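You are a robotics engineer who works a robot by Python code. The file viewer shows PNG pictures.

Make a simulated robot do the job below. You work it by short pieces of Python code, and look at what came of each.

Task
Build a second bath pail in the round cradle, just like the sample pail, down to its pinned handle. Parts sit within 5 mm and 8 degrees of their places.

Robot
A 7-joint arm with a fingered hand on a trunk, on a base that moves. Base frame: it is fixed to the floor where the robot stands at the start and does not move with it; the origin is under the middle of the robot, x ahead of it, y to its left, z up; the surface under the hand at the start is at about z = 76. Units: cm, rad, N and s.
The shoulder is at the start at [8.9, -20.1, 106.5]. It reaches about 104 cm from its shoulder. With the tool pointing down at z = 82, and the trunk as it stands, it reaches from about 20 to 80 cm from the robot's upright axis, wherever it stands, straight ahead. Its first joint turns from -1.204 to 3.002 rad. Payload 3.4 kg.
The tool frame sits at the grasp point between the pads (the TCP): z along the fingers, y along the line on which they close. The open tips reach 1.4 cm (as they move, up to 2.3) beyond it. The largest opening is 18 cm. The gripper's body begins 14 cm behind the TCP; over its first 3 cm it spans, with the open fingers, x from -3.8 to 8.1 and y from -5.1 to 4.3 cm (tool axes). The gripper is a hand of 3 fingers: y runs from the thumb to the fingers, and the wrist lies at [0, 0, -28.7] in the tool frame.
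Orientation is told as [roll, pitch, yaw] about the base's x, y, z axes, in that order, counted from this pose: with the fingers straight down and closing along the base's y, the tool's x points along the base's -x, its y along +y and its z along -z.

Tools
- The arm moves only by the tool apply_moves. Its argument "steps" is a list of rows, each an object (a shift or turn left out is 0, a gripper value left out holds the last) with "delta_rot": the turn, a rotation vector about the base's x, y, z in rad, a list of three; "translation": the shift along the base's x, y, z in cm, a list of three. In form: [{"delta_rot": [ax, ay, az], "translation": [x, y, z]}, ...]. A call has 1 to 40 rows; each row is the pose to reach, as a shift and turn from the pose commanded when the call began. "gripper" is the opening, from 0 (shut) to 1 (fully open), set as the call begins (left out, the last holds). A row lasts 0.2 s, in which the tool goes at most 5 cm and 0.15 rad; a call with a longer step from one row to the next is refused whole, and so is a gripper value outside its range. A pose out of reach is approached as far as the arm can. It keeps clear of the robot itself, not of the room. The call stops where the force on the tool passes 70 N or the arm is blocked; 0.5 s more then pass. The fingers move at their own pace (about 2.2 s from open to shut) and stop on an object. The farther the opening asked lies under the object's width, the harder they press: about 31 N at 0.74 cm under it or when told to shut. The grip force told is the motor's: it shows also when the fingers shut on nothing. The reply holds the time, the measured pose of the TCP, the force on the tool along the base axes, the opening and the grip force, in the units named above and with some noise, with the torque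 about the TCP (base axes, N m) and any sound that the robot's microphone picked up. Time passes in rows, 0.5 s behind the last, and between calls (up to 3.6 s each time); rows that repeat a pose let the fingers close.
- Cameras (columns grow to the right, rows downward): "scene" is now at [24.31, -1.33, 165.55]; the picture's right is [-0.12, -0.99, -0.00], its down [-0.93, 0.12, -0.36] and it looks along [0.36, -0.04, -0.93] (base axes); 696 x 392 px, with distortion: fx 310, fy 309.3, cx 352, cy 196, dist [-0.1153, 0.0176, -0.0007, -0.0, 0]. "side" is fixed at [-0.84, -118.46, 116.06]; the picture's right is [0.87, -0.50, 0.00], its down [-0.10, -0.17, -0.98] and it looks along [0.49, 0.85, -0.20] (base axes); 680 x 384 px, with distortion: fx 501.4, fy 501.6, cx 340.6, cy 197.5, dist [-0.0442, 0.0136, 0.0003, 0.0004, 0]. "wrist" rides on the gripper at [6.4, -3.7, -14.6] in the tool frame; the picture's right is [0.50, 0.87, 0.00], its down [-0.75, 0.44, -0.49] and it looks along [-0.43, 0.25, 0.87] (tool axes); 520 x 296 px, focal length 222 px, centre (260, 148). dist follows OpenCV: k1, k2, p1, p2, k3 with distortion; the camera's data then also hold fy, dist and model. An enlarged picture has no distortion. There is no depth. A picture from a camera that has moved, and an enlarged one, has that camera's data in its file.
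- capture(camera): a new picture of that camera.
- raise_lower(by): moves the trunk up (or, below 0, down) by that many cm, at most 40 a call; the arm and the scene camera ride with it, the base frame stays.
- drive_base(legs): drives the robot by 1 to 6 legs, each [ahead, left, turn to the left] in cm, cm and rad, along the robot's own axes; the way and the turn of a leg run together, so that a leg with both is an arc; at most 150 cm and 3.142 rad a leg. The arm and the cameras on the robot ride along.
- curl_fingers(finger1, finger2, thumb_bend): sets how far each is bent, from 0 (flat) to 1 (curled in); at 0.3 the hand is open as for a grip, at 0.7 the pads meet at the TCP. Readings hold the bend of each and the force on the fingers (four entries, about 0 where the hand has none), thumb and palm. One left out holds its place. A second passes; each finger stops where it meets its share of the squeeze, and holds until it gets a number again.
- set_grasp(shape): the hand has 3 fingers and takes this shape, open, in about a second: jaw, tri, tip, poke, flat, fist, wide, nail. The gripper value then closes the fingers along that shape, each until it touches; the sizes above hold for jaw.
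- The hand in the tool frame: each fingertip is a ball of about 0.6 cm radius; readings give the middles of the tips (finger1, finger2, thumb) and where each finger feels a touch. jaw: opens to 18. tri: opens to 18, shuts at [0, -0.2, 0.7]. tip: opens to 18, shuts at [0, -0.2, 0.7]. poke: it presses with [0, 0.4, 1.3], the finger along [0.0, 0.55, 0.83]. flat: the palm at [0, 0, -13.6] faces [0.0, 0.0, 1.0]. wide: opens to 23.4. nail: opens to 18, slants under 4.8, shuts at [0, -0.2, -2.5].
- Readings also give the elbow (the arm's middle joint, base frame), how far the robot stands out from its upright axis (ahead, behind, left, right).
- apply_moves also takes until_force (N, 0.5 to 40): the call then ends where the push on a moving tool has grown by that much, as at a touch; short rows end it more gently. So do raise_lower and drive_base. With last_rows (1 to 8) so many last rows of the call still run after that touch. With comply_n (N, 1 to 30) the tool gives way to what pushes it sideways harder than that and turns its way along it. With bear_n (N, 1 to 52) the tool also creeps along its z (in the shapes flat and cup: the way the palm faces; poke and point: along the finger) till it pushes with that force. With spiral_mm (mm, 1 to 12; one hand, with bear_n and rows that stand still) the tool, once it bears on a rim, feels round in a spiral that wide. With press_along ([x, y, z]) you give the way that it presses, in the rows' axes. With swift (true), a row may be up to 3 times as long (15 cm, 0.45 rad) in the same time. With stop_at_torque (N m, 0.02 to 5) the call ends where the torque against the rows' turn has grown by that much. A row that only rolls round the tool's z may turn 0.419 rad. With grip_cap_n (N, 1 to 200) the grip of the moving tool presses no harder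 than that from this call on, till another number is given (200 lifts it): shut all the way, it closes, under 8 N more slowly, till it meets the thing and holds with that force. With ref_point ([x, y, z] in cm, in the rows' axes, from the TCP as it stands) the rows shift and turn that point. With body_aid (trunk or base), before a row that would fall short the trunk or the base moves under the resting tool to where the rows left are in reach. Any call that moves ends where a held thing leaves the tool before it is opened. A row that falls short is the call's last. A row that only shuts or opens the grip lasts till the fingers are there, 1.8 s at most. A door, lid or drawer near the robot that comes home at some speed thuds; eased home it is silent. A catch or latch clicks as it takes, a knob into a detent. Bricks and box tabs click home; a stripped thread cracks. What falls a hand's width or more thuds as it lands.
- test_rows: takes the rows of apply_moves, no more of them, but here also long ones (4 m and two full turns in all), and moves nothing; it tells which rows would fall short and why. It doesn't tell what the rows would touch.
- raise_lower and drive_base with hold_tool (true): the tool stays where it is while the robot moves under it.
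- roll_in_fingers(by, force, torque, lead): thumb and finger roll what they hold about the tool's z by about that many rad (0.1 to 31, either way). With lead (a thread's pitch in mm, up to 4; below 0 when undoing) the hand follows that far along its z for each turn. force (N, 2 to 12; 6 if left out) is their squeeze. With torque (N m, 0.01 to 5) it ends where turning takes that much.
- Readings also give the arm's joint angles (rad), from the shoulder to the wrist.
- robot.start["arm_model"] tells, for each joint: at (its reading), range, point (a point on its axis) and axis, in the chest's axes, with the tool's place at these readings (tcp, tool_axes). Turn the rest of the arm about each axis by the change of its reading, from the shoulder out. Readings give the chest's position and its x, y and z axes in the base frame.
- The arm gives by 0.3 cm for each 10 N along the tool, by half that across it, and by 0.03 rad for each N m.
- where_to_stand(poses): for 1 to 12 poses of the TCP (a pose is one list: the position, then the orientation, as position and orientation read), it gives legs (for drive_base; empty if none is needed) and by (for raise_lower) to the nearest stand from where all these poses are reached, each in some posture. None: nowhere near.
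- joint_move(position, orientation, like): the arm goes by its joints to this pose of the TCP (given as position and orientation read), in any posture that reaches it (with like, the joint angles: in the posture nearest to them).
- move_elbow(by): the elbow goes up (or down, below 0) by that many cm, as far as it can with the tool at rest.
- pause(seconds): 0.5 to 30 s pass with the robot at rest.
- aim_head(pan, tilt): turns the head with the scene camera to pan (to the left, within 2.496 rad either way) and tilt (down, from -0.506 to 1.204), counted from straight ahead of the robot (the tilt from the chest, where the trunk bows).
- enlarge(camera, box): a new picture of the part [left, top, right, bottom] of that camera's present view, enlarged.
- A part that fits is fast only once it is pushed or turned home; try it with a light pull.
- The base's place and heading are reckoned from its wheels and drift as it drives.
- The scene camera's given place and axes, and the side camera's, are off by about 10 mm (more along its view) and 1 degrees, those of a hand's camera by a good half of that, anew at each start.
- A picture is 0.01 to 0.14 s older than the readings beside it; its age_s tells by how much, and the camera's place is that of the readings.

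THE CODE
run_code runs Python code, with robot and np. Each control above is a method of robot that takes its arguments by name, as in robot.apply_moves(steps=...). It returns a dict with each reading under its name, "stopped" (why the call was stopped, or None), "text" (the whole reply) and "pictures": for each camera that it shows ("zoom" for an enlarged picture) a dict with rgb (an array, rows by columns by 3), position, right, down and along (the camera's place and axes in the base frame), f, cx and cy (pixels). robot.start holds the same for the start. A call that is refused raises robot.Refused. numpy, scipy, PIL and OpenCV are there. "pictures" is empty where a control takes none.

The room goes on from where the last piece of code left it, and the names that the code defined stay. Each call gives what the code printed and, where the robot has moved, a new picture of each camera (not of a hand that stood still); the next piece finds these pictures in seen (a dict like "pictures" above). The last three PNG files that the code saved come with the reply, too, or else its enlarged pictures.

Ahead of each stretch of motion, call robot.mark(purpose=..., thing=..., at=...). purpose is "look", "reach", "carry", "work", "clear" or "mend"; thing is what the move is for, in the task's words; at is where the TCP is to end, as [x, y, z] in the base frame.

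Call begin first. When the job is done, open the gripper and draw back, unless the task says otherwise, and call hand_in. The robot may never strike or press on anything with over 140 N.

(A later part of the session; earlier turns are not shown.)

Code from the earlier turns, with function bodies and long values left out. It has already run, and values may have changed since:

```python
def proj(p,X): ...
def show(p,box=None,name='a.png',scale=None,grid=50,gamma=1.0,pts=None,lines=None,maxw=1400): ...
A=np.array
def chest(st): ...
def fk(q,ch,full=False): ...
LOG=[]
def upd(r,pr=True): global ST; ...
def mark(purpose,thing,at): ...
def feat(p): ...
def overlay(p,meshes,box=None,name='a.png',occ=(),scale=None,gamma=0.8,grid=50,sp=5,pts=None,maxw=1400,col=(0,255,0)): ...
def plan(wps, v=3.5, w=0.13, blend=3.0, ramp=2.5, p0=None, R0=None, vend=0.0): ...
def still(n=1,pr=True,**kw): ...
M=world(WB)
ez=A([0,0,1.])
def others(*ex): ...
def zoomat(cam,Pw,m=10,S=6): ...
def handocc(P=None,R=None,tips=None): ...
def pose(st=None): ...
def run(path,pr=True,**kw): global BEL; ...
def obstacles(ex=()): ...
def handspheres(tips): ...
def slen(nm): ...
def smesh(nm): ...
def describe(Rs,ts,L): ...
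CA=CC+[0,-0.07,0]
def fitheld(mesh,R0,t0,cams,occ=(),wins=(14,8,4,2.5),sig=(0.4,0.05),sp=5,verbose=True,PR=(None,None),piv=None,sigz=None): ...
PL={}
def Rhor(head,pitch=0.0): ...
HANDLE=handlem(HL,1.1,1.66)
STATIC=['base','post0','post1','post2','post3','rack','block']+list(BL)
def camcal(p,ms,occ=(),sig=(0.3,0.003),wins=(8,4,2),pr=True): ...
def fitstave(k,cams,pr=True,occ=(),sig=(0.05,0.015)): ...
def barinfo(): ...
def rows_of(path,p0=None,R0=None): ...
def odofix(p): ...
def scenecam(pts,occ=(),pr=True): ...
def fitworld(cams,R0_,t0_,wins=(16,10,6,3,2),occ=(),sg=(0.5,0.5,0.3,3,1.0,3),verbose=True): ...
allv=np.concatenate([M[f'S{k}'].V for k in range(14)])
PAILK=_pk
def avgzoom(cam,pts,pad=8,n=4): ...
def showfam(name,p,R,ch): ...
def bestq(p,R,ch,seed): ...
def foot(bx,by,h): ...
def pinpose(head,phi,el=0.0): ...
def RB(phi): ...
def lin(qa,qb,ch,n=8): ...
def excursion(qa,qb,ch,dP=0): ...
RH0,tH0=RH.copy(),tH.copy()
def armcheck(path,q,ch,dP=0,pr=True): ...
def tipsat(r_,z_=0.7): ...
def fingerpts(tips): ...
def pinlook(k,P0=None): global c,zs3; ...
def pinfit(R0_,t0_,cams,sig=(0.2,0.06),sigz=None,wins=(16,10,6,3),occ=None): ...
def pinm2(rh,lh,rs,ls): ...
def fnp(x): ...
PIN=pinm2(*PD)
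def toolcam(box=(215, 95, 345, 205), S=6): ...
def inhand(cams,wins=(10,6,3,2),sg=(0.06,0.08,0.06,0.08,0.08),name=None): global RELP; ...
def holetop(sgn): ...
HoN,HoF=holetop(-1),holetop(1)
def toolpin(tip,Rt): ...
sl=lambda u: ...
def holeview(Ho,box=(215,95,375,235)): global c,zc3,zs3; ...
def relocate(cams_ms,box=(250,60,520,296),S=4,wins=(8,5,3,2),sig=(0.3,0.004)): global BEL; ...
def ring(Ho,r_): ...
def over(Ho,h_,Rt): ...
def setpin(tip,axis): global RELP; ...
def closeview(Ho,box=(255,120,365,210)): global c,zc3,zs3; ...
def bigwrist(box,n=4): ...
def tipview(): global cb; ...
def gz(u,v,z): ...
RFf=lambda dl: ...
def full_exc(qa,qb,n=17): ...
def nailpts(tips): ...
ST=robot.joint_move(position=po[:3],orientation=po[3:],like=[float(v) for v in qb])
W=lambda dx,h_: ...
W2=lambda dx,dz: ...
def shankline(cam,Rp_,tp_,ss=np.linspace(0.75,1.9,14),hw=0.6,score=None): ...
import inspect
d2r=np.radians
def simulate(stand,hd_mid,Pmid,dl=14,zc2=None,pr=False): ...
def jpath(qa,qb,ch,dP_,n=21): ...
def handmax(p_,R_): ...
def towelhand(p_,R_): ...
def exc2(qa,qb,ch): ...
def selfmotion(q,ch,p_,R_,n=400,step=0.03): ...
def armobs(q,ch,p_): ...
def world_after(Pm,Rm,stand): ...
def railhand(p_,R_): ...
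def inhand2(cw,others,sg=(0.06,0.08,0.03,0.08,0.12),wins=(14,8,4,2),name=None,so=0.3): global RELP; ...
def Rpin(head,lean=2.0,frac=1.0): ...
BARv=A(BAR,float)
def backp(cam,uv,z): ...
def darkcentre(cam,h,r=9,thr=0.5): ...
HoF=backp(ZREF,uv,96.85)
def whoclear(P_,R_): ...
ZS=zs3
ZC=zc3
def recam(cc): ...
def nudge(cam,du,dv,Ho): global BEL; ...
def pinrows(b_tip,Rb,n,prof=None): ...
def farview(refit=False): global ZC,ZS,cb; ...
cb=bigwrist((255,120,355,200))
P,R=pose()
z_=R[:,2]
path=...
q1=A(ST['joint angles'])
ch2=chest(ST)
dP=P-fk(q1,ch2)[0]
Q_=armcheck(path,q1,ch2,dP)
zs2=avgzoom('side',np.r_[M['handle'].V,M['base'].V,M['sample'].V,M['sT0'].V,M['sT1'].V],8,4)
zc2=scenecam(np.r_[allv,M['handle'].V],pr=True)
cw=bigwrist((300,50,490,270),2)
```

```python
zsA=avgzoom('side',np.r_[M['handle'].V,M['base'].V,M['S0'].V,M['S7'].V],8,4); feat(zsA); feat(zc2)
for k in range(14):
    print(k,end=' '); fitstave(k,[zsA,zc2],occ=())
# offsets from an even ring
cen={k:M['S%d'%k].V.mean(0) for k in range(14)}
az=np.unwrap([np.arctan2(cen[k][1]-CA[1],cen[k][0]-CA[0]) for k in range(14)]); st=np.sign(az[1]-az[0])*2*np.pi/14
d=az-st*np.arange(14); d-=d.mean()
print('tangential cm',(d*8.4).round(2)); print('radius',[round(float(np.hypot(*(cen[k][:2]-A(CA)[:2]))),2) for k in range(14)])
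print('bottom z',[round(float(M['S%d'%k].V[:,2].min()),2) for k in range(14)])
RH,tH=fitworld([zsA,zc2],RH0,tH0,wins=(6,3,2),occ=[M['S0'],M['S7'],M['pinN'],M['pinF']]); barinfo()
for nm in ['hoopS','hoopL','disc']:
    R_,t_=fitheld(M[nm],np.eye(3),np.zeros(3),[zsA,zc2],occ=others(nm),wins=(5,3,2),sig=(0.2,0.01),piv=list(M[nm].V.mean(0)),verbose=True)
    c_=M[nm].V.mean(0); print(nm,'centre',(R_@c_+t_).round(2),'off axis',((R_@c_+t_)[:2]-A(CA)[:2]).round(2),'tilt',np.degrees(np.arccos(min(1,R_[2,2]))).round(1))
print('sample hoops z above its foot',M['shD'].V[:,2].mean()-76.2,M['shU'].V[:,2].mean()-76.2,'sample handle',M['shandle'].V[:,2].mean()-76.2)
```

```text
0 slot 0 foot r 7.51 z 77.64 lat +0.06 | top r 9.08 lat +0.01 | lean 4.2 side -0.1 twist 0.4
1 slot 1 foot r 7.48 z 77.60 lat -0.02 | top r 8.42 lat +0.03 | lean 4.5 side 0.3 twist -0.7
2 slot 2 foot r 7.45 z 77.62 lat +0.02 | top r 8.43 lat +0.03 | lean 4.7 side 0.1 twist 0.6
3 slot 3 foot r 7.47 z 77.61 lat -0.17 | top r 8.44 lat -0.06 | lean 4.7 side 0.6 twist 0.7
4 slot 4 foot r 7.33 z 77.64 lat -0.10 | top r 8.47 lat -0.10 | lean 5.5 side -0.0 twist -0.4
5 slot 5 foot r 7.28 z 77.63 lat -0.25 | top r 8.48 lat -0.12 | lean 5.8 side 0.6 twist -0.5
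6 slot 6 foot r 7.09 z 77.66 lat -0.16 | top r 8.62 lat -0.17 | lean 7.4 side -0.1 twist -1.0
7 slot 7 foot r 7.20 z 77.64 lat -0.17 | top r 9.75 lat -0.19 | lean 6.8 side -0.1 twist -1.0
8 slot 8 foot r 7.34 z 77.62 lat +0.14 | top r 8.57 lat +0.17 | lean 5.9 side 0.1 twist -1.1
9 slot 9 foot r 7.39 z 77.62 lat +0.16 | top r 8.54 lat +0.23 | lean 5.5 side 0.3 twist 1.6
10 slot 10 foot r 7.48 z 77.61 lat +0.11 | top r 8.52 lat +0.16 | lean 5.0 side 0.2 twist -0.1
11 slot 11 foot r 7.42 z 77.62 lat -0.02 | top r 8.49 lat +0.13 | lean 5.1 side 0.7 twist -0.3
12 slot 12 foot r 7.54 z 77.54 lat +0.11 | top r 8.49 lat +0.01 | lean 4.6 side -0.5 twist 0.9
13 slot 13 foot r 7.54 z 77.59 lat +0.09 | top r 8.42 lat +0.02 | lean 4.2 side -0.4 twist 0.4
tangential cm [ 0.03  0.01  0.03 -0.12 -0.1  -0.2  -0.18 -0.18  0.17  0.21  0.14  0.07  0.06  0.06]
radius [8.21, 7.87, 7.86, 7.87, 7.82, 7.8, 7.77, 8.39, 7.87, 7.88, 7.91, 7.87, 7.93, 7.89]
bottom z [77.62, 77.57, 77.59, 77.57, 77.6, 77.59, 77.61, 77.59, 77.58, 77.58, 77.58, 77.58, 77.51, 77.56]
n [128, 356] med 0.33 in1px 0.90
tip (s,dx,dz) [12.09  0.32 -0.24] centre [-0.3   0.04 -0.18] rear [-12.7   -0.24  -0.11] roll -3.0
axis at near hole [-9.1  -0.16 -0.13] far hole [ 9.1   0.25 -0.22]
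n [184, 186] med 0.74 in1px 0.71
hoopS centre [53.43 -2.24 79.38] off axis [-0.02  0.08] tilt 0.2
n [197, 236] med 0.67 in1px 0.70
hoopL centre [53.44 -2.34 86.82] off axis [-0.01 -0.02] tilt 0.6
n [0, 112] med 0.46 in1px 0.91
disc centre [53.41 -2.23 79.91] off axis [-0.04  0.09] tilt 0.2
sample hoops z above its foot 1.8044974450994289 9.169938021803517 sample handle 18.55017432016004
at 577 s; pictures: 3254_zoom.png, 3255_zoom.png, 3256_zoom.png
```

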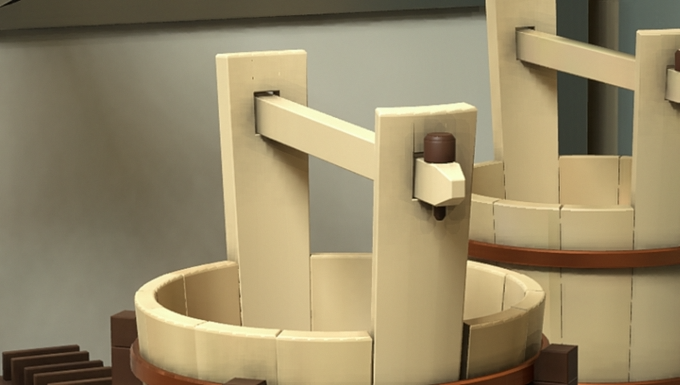

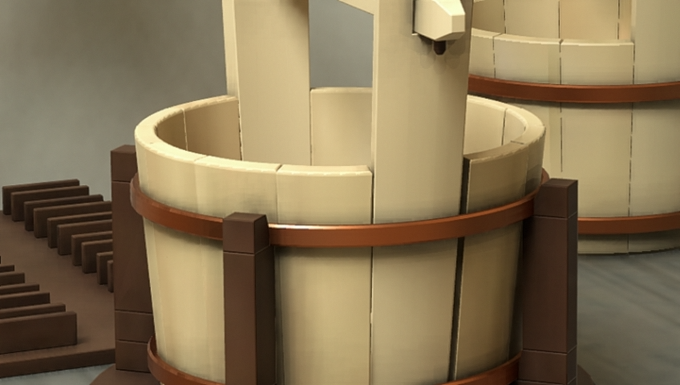

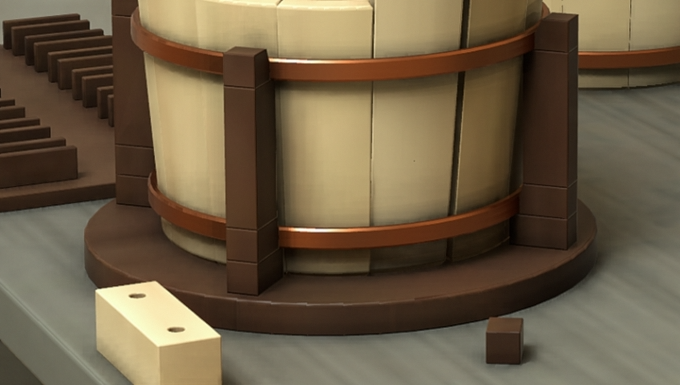

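```python
print(STATIC)
big=odofix(zoomat('scene',np.r_[allv,M['handle'].V,M['base'].V,M['sample'].V,M['sT0'].V,M['sT1'].V,M['shandle'].V,M['rack'].V,M['blk4'].V,M['blk2'].V],10,4))
occ=[M[k] for k in PAILK+['handle','hoopL','hoopS']]
bigc=camcal(big,[M[k] for k in STATIC],occ=occ,sig=(0.8,0.01),wins=(10,6,3,2))
print(A(bigc['position']),A(zc2['position']))
for cam,nm in [(zc2,'scene(all)'),(bigc,'scene(static)')]:
    for k,Ho in [('pinN',HoN),('pinF',HoF)]:
        cams=[cam,zsA] if k=='pinN' else [cam]
        R_,t_=fitheld(PIN,np.eye(3),A(Ho,float).copy(),cams,occ=[M['S0'],M['S7'],HANDLE.moved(RH,tH)],wins=(5,3,2),sig=(0.3,0.02),sigz=0.02,verbose=False)
        d_=t_-A([CA[0],CA[1],0]); print(nm,k,t_.round(2),'along',round(d_@BARv,2),'across',round(d_@np.cross(BARv,ez),2),'tilt',np.degrees(np.arccos(R_[2,2])).round(1))
print('post azimuths',[round(np.degrees(np.arctan2(*(M['post%d'%i].V.mean(0)[:2]-A(CA)[:2])[::-1])),2) for i in range(4)],'post centre',np.mean([M['post%d'%i].V.mean(0) for i in range(4)],0),'BAR az',np.degrees(np.arctan2(BARv[1],BARv[0])))
overlay(bigc,[M[k] for k in STATIC]+[M['shandle'],HANDLE.moved(RH,tH)],name='a.png',maxw=1500,grid=10000,sp=5)
```

```text
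['base', 'post0', 'post1', 'post2', 'post3', 'rack', 'block', 'blk1', 'rest1', 'rest2', 'blk2', 'blk3', 'blk4', 'blk5', 'blk6']
n [539] med 0.18 in1px 0.94
cam shift [-0.2  -0.53 -0.06] [ 0.14 -0.02 -0.06]
[ -6.87  21.64 177.37] [ -6.65  22.05 177.42]
scene(all) pinN [ 52.8  -13.21  96.92] along -10.91 across -0.23 tilt 0.6
scene(all) pinF [54.03  7.91 96.85] along 10.24 across 0.19 tilt 0.4
scene(static) pinN [ 52.77 -13.28  96.92] along -10.97 across -0.26 tilt 0.5
scene(static) pinF [53.99  7.86 96.85] along 10.19 across 0.15 tilt 0.0
post azimuths [np.float64(42.85), np.float64(132.27), np.float64(-137.75), np.float64(-47.17)] post centre [53.45 -2.25 82.55] BAR az 87.81488700730827
a.png box [0, 0, 941, 834] scale 1.199
at 577 s; pictures: a.png
```

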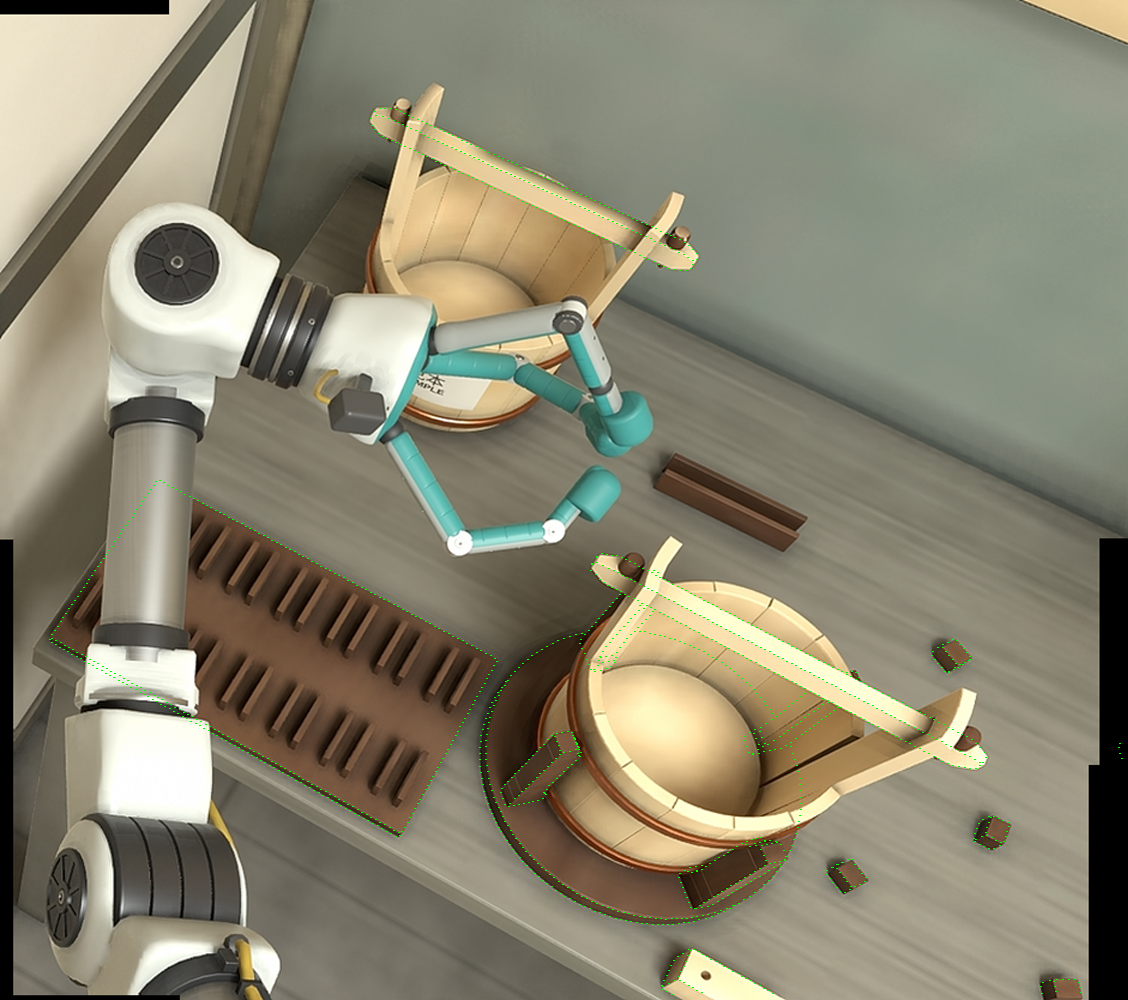

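```python
for i,l in enumerate(LOG):
    if l.get('shape')=='poke' or (i and l.get('shape')!=LOG[i-1].get('shape')): print(i,l.get('clock'),l.get('shape'),l.get('fingertips'),l.get('bend'),l.get('position'))
import dis
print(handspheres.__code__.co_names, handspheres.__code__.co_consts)
print(handspheres(A([[0.6,0.3,0.7],[-0.6,0.3,0.7],[0,-0.6,0.7]]))[54:].round(2))
nm,R0s,t0s=PL[0]; V=M['S0'].V; top=V[V[:,2]>98.5]; print(top.round(2))
```

```text
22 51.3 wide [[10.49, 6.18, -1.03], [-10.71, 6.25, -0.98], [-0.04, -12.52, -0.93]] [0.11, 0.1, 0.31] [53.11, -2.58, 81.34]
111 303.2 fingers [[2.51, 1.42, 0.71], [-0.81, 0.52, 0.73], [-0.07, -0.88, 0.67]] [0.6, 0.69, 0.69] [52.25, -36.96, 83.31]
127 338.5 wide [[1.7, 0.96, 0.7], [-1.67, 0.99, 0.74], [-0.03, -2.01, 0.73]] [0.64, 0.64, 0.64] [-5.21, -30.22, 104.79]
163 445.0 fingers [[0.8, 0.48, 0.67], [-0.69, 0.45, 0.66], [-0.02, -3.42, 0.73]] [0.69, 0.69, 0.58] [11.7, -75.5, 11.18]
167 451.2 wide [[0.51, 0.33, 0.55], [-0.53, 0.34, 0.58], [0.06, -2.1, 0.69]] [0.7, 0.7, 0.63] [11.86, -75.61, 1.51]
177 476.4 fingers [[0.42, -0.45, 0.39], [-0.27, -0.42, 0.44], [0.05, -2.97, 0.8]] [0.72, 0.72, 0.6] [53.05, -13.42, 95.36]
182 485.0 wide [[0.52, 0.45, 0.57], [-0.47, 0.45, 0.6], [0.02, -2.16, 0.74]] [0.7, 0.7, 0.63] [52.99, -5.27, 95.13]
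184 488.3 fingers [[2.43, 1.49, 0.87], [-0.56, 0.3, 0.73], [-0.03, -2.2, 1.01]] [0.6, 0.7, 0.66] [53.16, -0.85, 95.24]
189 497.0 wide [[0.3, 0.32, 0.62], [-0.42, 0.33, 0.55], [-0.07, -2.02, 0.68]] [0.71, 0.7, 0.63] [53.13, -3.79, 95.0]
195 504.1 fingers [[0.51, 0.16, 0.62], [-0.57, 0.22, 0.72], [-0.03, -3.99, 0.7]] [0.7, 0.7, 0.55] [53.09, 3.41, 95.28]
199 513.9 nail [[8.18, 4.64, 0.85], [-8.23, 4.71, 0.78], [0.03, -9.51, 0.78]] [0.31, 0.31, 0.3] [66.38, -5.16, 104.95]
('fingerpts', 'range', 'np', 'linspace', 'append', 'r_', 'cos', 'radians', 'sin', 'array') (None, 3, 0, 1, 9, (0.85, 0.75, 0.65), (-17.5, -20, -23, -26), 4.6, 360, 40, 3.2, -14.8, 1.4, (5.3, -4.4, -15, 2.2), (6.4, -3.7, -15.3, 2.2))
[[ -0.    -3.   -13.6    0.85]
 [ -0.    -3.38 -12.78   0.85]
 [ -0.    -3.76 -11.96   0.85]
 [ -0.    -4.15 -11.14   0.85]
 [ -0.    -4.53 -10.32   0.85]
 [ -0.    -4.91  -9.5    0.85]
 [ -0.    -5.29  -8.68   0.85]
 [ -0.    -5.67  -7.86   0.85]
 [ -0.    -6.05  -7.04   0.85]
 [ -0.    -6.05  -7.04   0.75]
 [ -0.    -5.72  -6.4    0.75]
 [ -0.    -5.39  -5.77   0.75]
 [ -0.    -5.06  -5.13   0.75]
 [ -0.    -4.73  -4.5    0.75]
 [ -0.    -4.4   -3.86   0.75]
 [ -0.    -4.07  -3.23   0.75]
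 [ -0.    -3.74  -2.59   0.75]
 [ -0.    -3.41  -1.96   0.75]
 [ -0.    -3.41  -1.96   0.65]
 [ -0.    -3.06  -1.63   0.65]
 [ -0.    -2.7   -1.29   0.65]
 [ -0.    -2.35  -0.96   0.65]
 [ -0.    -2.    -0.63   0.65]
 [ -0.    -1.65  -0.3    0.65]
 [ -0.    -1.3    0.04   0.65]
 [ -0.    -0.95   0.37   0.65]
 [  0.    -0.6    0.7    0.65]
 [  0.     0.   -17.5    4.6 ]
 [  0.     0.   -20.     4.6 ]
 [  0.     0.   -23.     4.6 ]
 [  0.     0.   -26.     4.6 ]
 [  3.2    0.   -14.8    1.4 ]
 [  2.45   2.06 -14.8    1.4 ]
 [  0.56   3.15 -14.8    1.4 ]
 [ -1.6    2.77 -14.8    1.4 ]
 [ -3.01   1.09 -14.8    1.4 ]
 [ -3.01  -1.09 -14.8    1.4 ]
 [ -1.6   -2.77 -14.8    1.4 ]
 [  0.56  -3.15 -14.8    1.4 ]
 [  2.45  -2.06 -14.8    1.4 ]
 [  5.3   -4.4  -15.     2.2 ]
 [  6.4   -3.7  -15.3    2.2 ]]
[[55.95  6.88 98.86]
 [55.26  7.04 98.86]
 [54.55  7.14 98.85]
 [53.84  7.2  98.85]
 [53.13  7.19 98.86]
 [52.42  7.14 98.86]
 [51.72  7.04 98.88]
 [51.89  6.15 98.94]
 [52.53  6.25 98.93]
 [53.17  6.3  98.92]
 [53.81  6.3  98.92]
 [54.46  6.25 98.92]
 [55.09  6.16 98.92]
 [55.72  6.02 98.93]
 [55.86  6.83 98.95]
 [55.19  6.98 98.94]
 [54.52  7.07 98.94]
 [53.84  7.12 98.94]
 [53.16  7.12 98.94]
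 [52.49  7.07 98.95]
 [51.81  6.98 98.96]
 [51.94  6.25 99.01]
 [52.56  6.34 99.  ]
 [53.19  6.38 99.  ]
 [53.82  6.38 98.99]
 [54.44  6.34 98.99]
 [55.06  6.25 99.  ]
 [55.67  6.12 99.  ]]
at 577 s; pictures: none, as the robot has not moved
```

```python
S0ref=M['S0'].V.copy(); S7ref=M['S7'].V.copy(); PLref=dict(PL); RH0,tH0=RH,tH; M['handle']=HANDLE.moved(RH,tH)
mark('mend','far tall stave and handle',A([53.8,5.7,98.6]))
r=robot.set_grasp(shape='poke'); upd(r)
P,R=pose(); tips=A(ST['fingertips']); T=tips@R.T+P
S=handspheres(tips); X=S[:81,:3]@R.T+P
z1=avgzoom('side',np.r_[X,M['S0'].V[M['S0'].V[:,2]>95]],8,2); overlay(z1,[M['S0']],name='a.png',maxw=1000,grid=10000,pts=X,sp=5)
z2=odofix(zoomat('scene',np.r_[X,M['S0'].V],8,6)); overlay(z2,[M['S0']],name='b.png',maxw=1000,grid=10000,pts=X,sp=5)
```

```text
t 579.0 stop None 
 pos [53.5, 12.02, 106.67] ori [-1.527, 0.025, 0.145] F [0.4, -0.3, -0.4] M [0.01, -0.02, 0.0] w 0.0 gf 0.1 
 tips [[1.17, 0.7, -4.4], [-1.16, 0.59, -4.12], [0.01, 0.15, 0.71]] ff [0.1, 0.0, 0.1, 0.0, 0.0, 0.0] 
 q [0.927, -0.122, 0.298, 1.084, -1.937, -1.876, -1.894] elbow [19.87, 24.54, 94.39]
a.png box [0, 0, 684, 471] scale 1.462
b.png box [0, 0, 757, 651] scale 1.321
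at 579 s; pictures: scene, wrist, side, a.png, b.png
```

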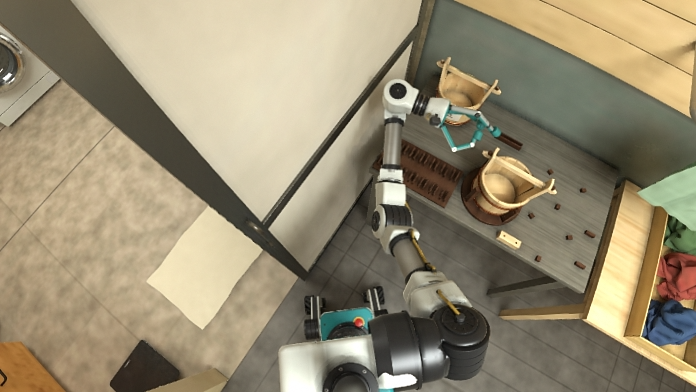

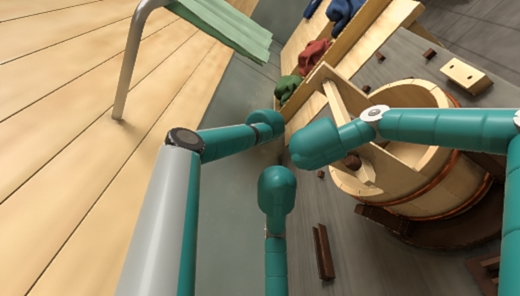

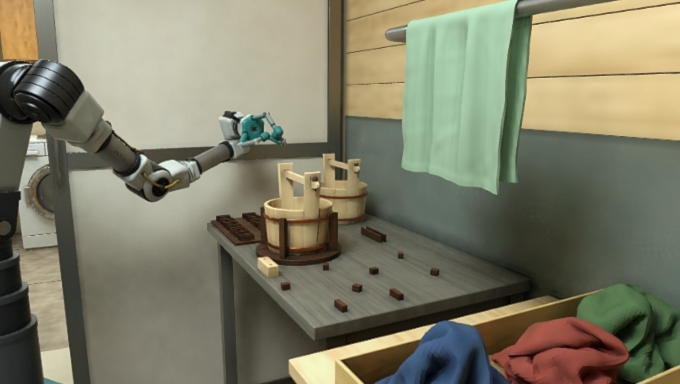

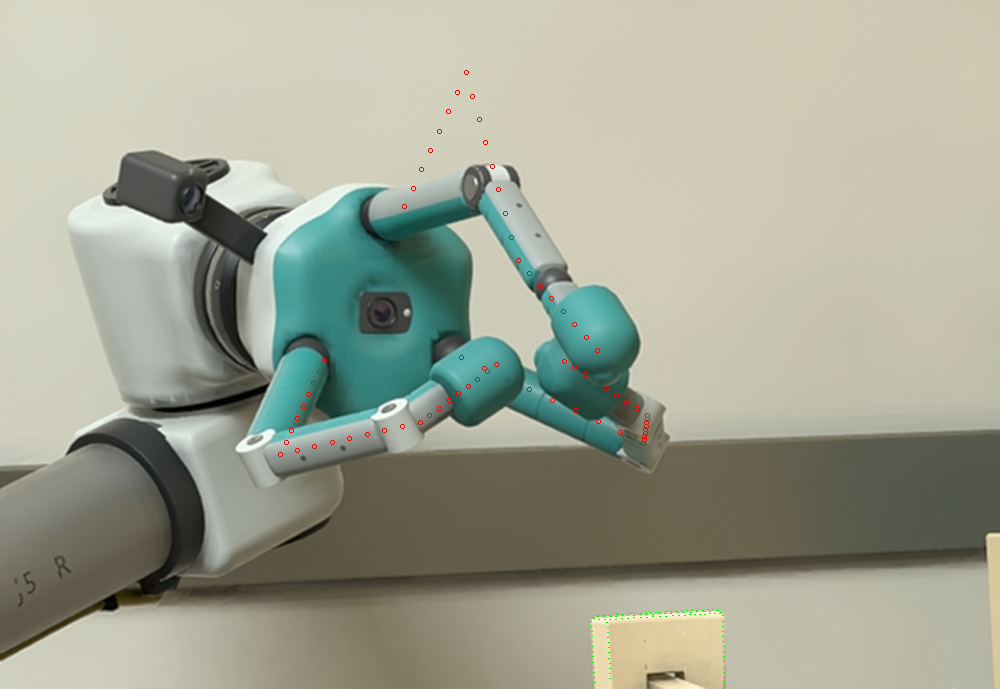

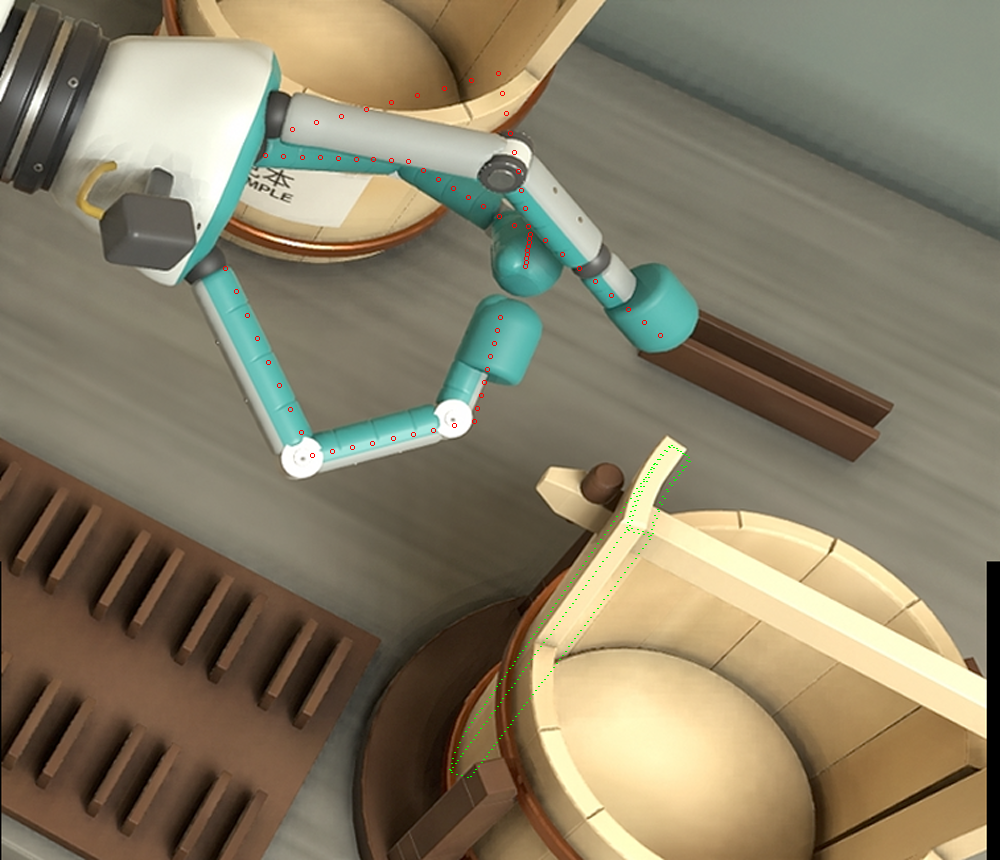

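```python
TR=obstacles(())
tipT=A([0,0.15,0.71]); fd=A([0,0.55,0.83])
def pokeS():
    S=handspheres(tips); S[:81,3]=np.tile(np.repeat([0.85,0.75,0.58],9),3)
    k1=tipT-fd*8.6
    S[54:63,:3]=np.linspace([0,-3,-13.6],k1,9); S[63:81,:3]=np.linspace(k1,tipT,18)
    return S
SP=pokeS()
def pclear(P_,R_):
    X=SP[:,:3]@R_.T+P_; d,j=TR[0].query(X); d=d-SP[:,3]; a=d.argmin(); b=np.r_[d[:54],d[81:]].min(); return round(d[a],2),TR[1][j[a]],int(a),round(b,2)
q1=A(ST['joint angles']); ch2=chest(ST); P,R=pose(); dP=P-fk(q1,ch2)[0]
for hd,pt in [(-80,22),(-75,25),(-72,28),(-68,32)]:
    Rk=Rhor(d2r(hd),d2r(pt)); tp=lambda y,z,x=53.8:(A([x,y,z])-Rk@tipT,Rk)
    path=plan([tp(4.7,101.8),tp(4.9,98.55)],v=2.5,w=0.1,blend=1.5)
    Q_=armcheck(path+[tp(5.9,98.55)],q1,ch2,dP)
    print(hd,pt,len(path),min(pclear(*p_)[0] for p_ in path[:-1]),[pclear(*tp(y,98.55)) for y in (4.9,5.3,5.5,5.7)],armobs(Q_[-1],ch2,path[-1][0]))
    print(robot.test_rows(steps=rows_of(path+[tp(5.9,98.55)]))['text'].split('\n')[0])
```

```text
towel/rail min [64.1 56.9] at [4 4] end q [ 0.89 -0.18  0.43  1.28 -1.71 -1.81 -1.9 ] margin 0.12
-80 22 7 0.74 [(np.float64(0.38), 'S0', 78, np.float64(1.67)), (np.float64(0.06), 'S0', 78, np.float64(1.94)), (np.float64(-0.07), 'S0', 78, np.float64(2.08)), (np.float64(-0.25), 'S0', 79, np.float64(2.23))] (np.float64(15.0), 'railN41', np.float64(14.9), np.float64(38.7))
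every row is in reach
towel/rail min [63.3 56. ] at [5 5] end q [ 0.87 -0.21  0.42  1.39 -1.67 -1.75 -2.  ] margin 0.13
-75 25 8 0.75 [(np.float64(0.44), 'S0', 78, np.float64(1.76)), (np.float64(0.12), 'S0', 78, np.float64(2.04)), (np.float64(-0.03), 'S0', 79, np.float64(2.19)), (np.float64(-0.22), 'S0', 79, np.float64(2.33))] (np.float64(16.2), 'railN40', np.float64(15.7), np.float64(38.1))
every row is in reach
towel/rail min [62.5 55. ] at [6 6] end q [ 0.87 -0.23  0.43  1.45 -1.63 -1.73 -2.07] margin 0.13
-72 28 9 0.76 [(np.float64(0.49), 'S0', 78, np.float64(1.89)), (np.float64(0.17), 'S0', 78, np.float64(2.16)), (np.float64(0.0), 'S0', 79, np.float64(2.3)), (np.float64(-0.19), 'S0', 79, np.float64(2.45))] (np.float64(17.4), 'railN40', np.float64(16.5), np.float64(37.5))
every row is in reach
towel/rail min [61.2 53.6] at [7 7] end q [ 0.88 -0.26  0.45  1.54 -1.57 -1.7  -2.17] margin 0.13
-68 32 10 0.8 [(np.float64(0.57), 'S0', 78, np.float64(2.0)), (np.float64(0.23), 'S0', 79, np.float64(2.26)), (np.float64(0.04), 'S0', 79, np.float64(2.4)), (np.float64(-0.16), 'S0', 79, np.float64(2.54))] (np.float64(18.8), 'railN40', np.float64(17.7), np.float64(36.4))
every row is in reach
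at 579 s; pictures: scene, wrist, side
```

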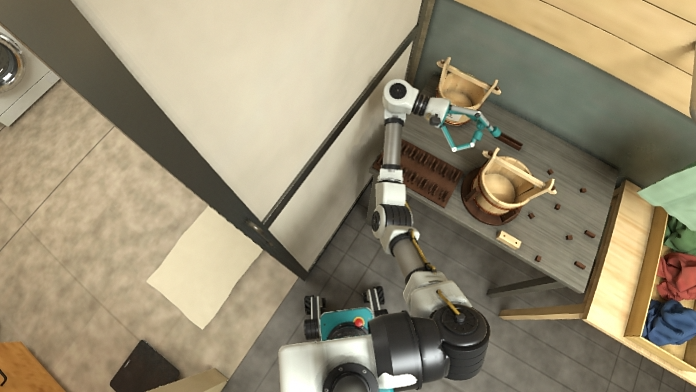

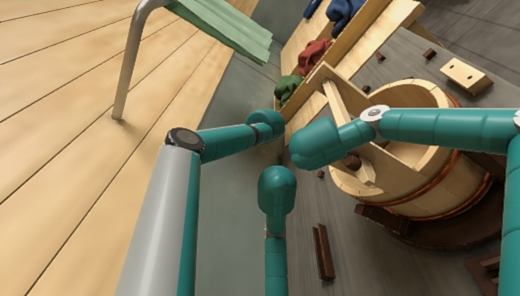

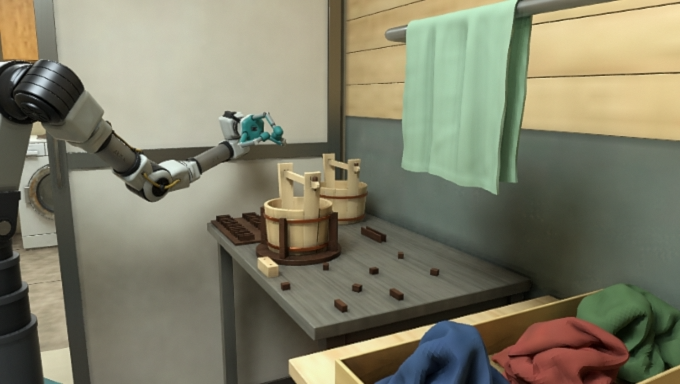

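```python
Rk=Rhor(d2r(-72),d2r(28)); tp=lambda y,z,x=53.8:(A([x,y,z])-Rk@tipT,Rk)
path=plan([tp(4.4,101.8),tp(4.7,98.55)],v=2.5,w=0.1,blend=1.5)
mark('mend','far tall stave and handle',tp(5.9,98.55)[0])
run(path)
def tallview():
    global ZS,ZC,cw
    P,R=pose(); T=A(ST['fingertips'])[2]@R.T+P
    ZS=avgzoom('side',np.r_[M['handle'].V,M['base'].V,M['S0'].V,M['S7'].V],8,3)
    ZC=scenecam(np.r_[allv,M['handle'].V],pr=True)
    ms=[M['S0'],M['S7'],M['handle'],M['hoopL']]
    overlay(ZS,ms,name='b.png',maxw=1000,grid=10000,sp=5,pts=T[None])
    overlay(ZC,ms,name='c.png',maxw=1300,grid=10000,sp=5,pts=T[None])
    cw=toolcam((215,60,375,220),6); overlay(cw,ms,name='a.png',maxw=1000,grid=10000,sp=7,gamma=0.8,pts=T[None])
tallview()
```

```text
t 581.3 stop None 
 pos [53.78, 6.1, 99.07] ori [-1.086, 0.001, 0.329] F [0.0, 0.5, 0.9] M [0.0, 0.03, 0.01] w 0.0 gf 0.2 
 tips [[1.42, 0.81, -4.77], [-1.32, 0.8, -4.64], [-0.05, -0.01, 0.75]] ff [0.0, 0.0, 0.1, 0.1, 0.1, 0.0] 
 q [0.855, -0.232, 0.447, 1.491, -1.623, -1.689, -2.096] elbow [15.75, 26.03, 92.17]
 extra {"joints allow a turn about the tool's z of": [5.061, -0.873]}
n [1878] med 0.38 in1px 0.83
cam shift [-0.09 -0.11 -0.06] [-0.04  0.08 -0.17]
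b.png box [0, 0, 682, 718] scale 1.393
c.png box [0, 0, 833, 704] scale 1.420
a.png box [0, 0, 960, 960] scale 1.042
at 581 s; pictures: scene, wrist, side, b.png, c.png, a.png
```

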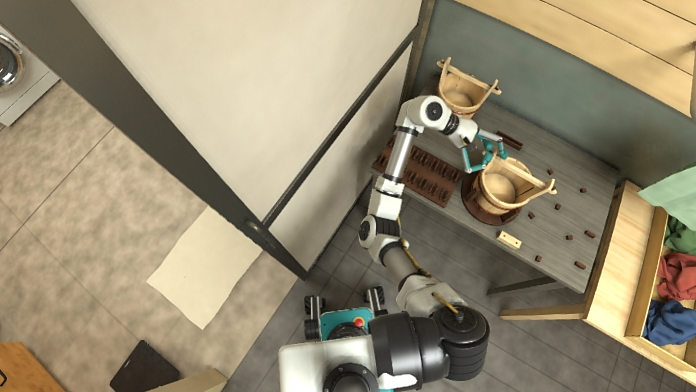

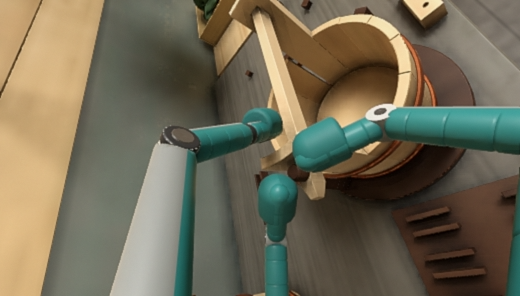

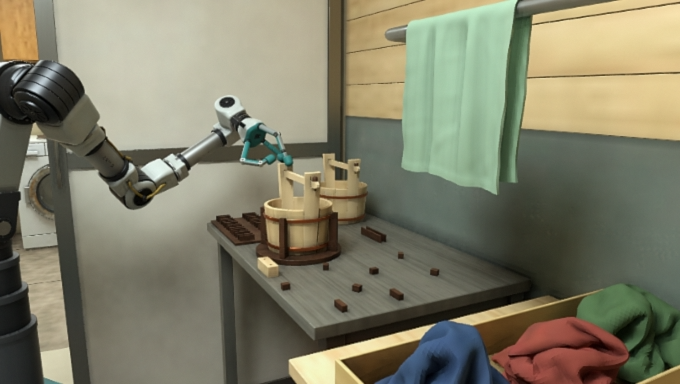

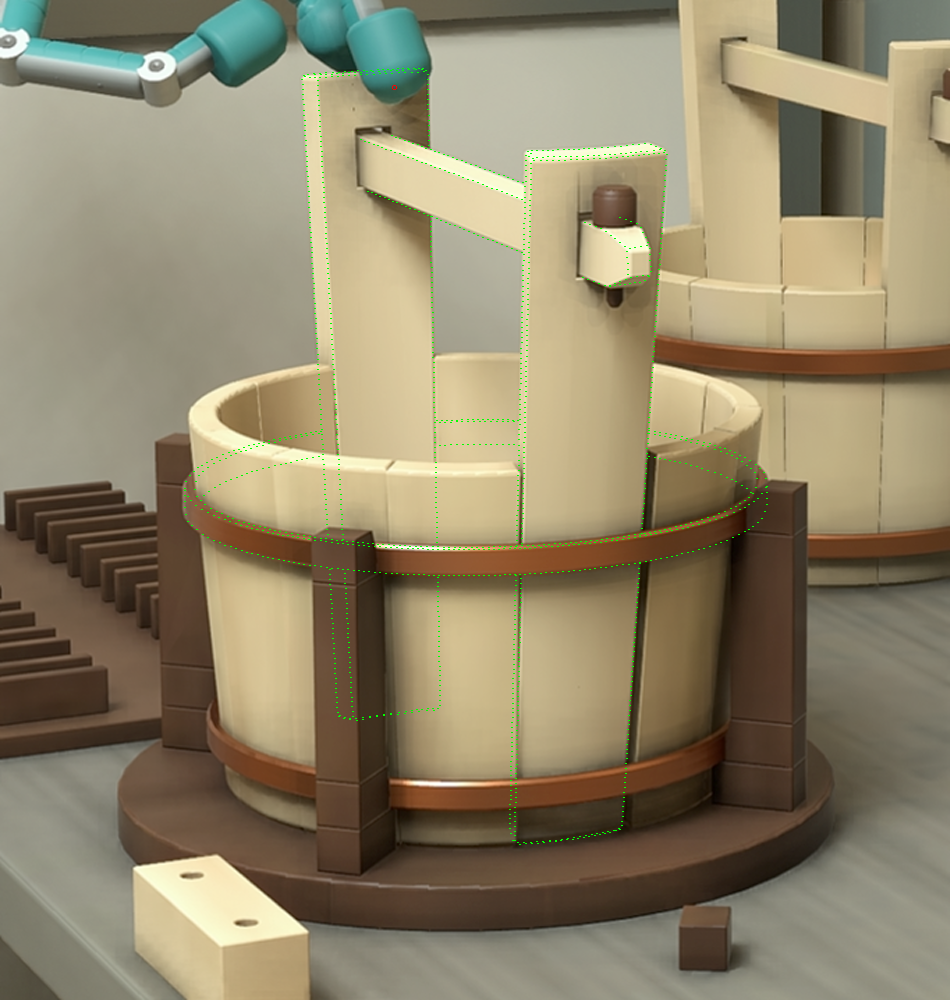

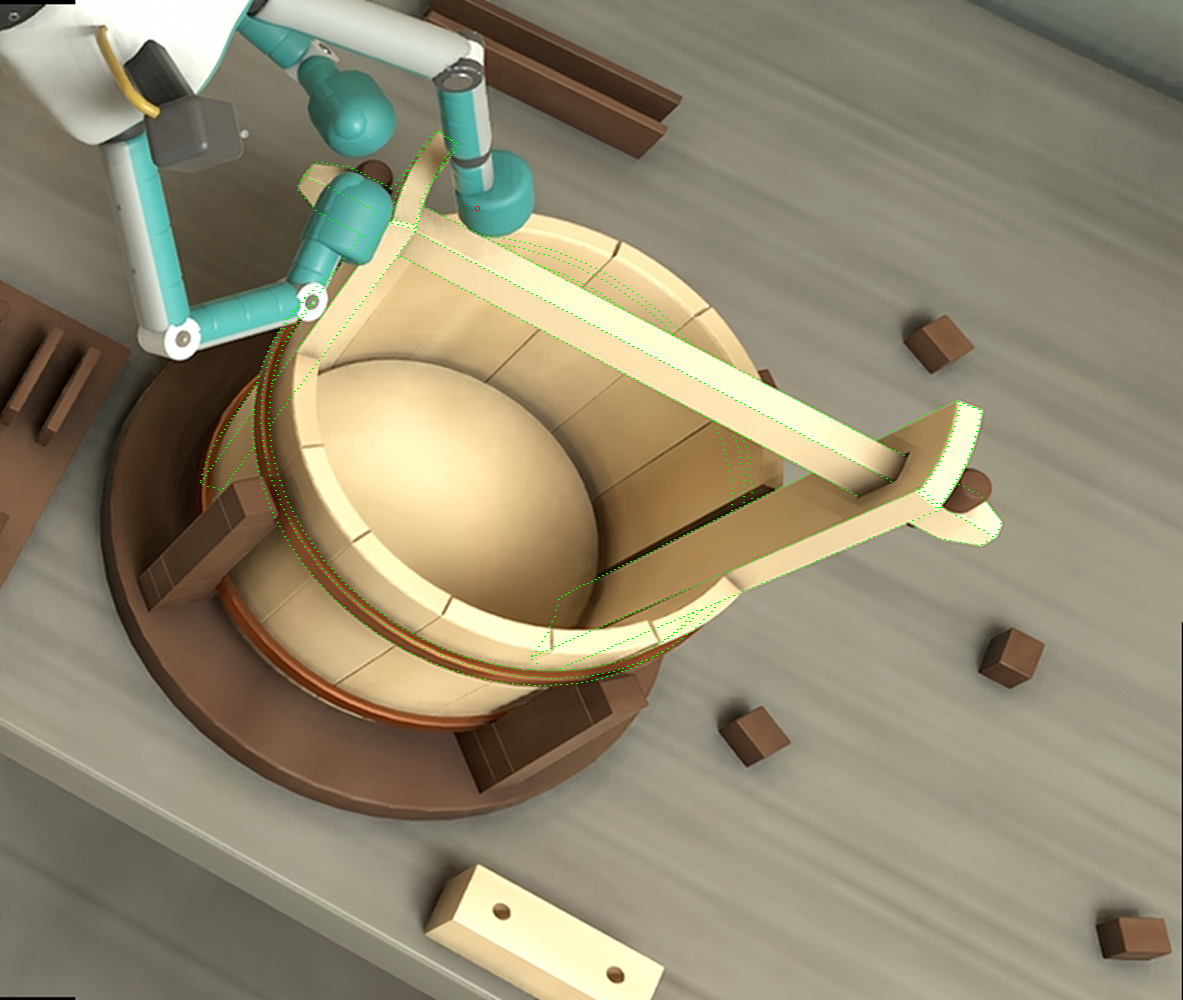

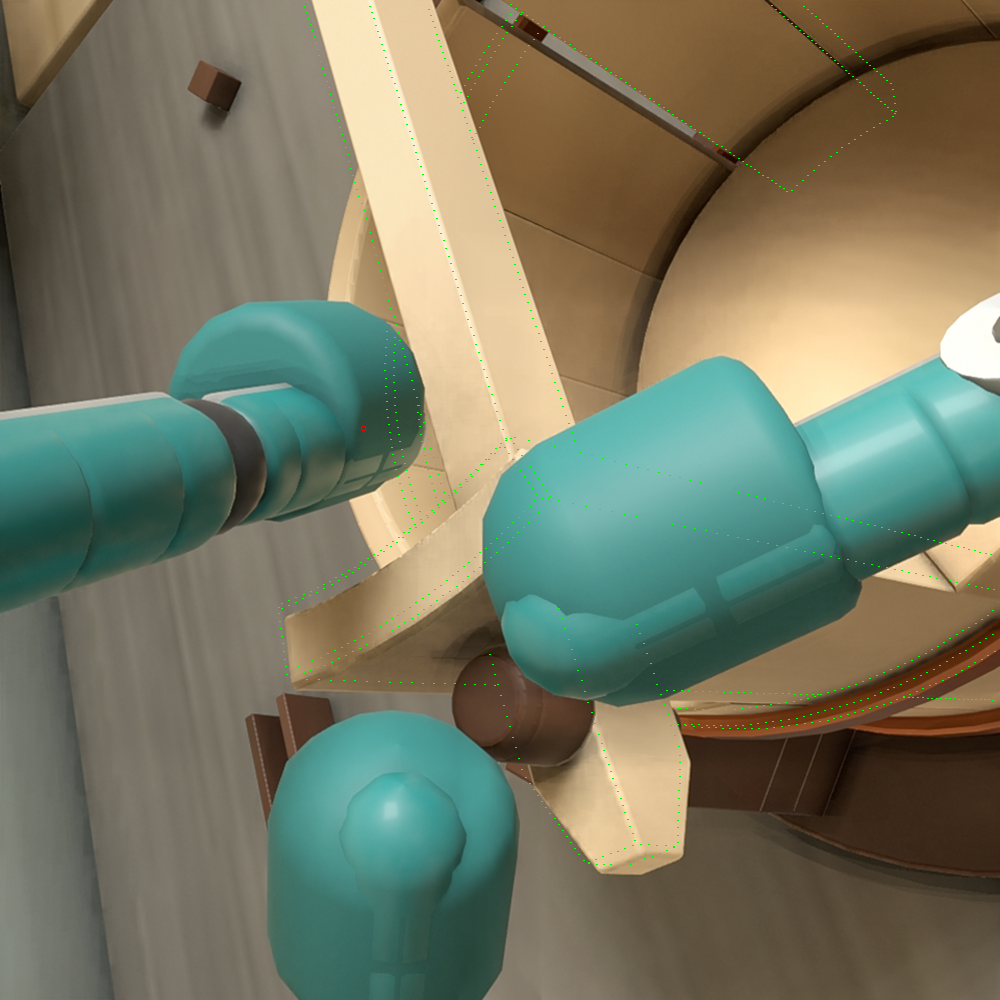

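```python
ys=[4.95,5.2,5.45,5.65,5.8,5.95,6.05,6.1]
mark('mend','far tall stave and handle',tp(6.1,98.4)[0])
run([tp(y,98.55-0.15*min(1,(y-4.7)/0.6),53.8+0.04*(y-4.7)) for y in ys],until_force=3.0)
def tallfit():
    global ZS,ZC,RH,tH,bigc
    ZS=avgzoom('side',np.r_[M['handle'].V,M['base'].V,M['S0'].V,M['S7'].V],8,3); feat(ZS)
    big=odofix(zoomat('scene',np.r_[allv,M['handle'].V,M['base'].V,M['rack'].V,M['blk4'].V,M['blk2'].V],10,5))
    bigc=camcal(big,[M[k] for k in STATIC],occ=[M[k] for k in PAILK+['handle','hoopL','hoopS']],sig=(0.5,0.005),wins=(10,6,3,2),pr=False)
    oc=handocc()
    for k in (0,7):
        nm,R_,t_=PL[k]
        R_,t_=fitheld(smesh(nm),R_,t_,[ZS,bigc],occ=others('S%d'%k)+list(oc),wins=(12,8,4,2),sig=(0.2,0.03),sigz=0.02,piv=[0,0,2.0],verbose=False)
        PL[k]=(nm,R_,t_); M['S%d'%k]=smesh(nm).moved(R_,t_); print(describe(R_,t_,slen(nm)))
    RH,tH=fitworld([ZS,bigc],RH,tH,wins=(10,6,3,2),occ=[M['S0'],M['S7'],M['pinN'],M['pinF']]); M['handle']=HANDLE.moved(RH,tH); barinfo()
    for k,sg_ in [('pinN',-1),('pinF',1)]:
        Ho=tH+RH@A([0.02,-0.83,10.6*sg_])
        R_,t_=fitheld(PIN,np.eye(3),Ho,[bigc,ZS] if sg_<0 else [bigc],occ=[M['S0'],M['S7'],M['handle']]+list(oc),wins=(6,3,2),sig=(0.3,0.02),sigz=0.02,verbose=False)
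        M[k]=PIN.moved(R_,t_); d_=t_-A([53.45,-2.27,0]); print(k,t_.round(2),'along',round(d_@BARv,2),'across',round(d_@np.cross(BARv,ez),2))
    h=proj(bigc,A([[53.45,-2.3,92]]))[0]
    overlay(bigc,[M[k] for k in ['S0','S7','handle','pinN','pinF','hoopL']],box=(max(0,int(h[0]-260)),max(0,int(h[1]-190)),int(h[0]+260),int(h[1]+220)),name='c.png',maxw=1300,grid=10000,sp=5)
    overlay(ZS,[M[k] for k in ['S0','S7','handle','pinN','hoopL']],name='b.png',maxw=1000,grid=10000,sp=5)
tallfit()
```

```text
t 583.3 stop None 
 pos [53.82, 7.59, 98.86] ori [-1.083, -0.005, 0.329] F [-0.4, -0.3, 0.4] M [0.0, 0.0, 0.0] w 0.0 gf 0.1 
 tips [[1.42, 0.81, -4.77], [-1.32, 0.8, -4.64], [-0.05, -0.01, 0.75]] ff [0.1, 0.0, 0.0, 0.0, 0.1, 0.0] 
 q [0.862, -0.244, 0.436, 1.463, -1.63, -1.702, -2.063] elbow [15.38, 26.97, 92.47]
 extra {"joints allow a turn about the tool's z of": [5.061, -0.873]}
slot 0 foot r 7.47 z 77.65 lat -0.06 | top r 9.65 lat +0.05 | lean 5.8 side 0.3 twist 0.6
slot 7 foot r 7.18 z 77.62 lat -0.17 | top r 9.27 lat -0.14 | lean 5.6 side 0.1 twist -1.1
n [133, 252] med 0.26 in1px 0.87
tip (s,dx,dz) [12.45  0.29 -0.24] centre [ 0.06  0.08 -0.2 ] rear [-12.33  -0.12  -0.15] roll -3.3
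axis at near hole [-9.1  -0.07 -0.16] far hole [ 9.1   0.23 -0.23]
pinN [ 52.87 -12.83  96.93] along -10.57 across -0.18
pinF [53.95  8.31 96.84] along 10.59 across 0.09
c.png box [501, 95, 1021, 505] scale 2.439
b.png box [0, 0, 682, 718] scale 1.393
at 583 s; pictures: scene, wrist, side, c.png, b.png
```

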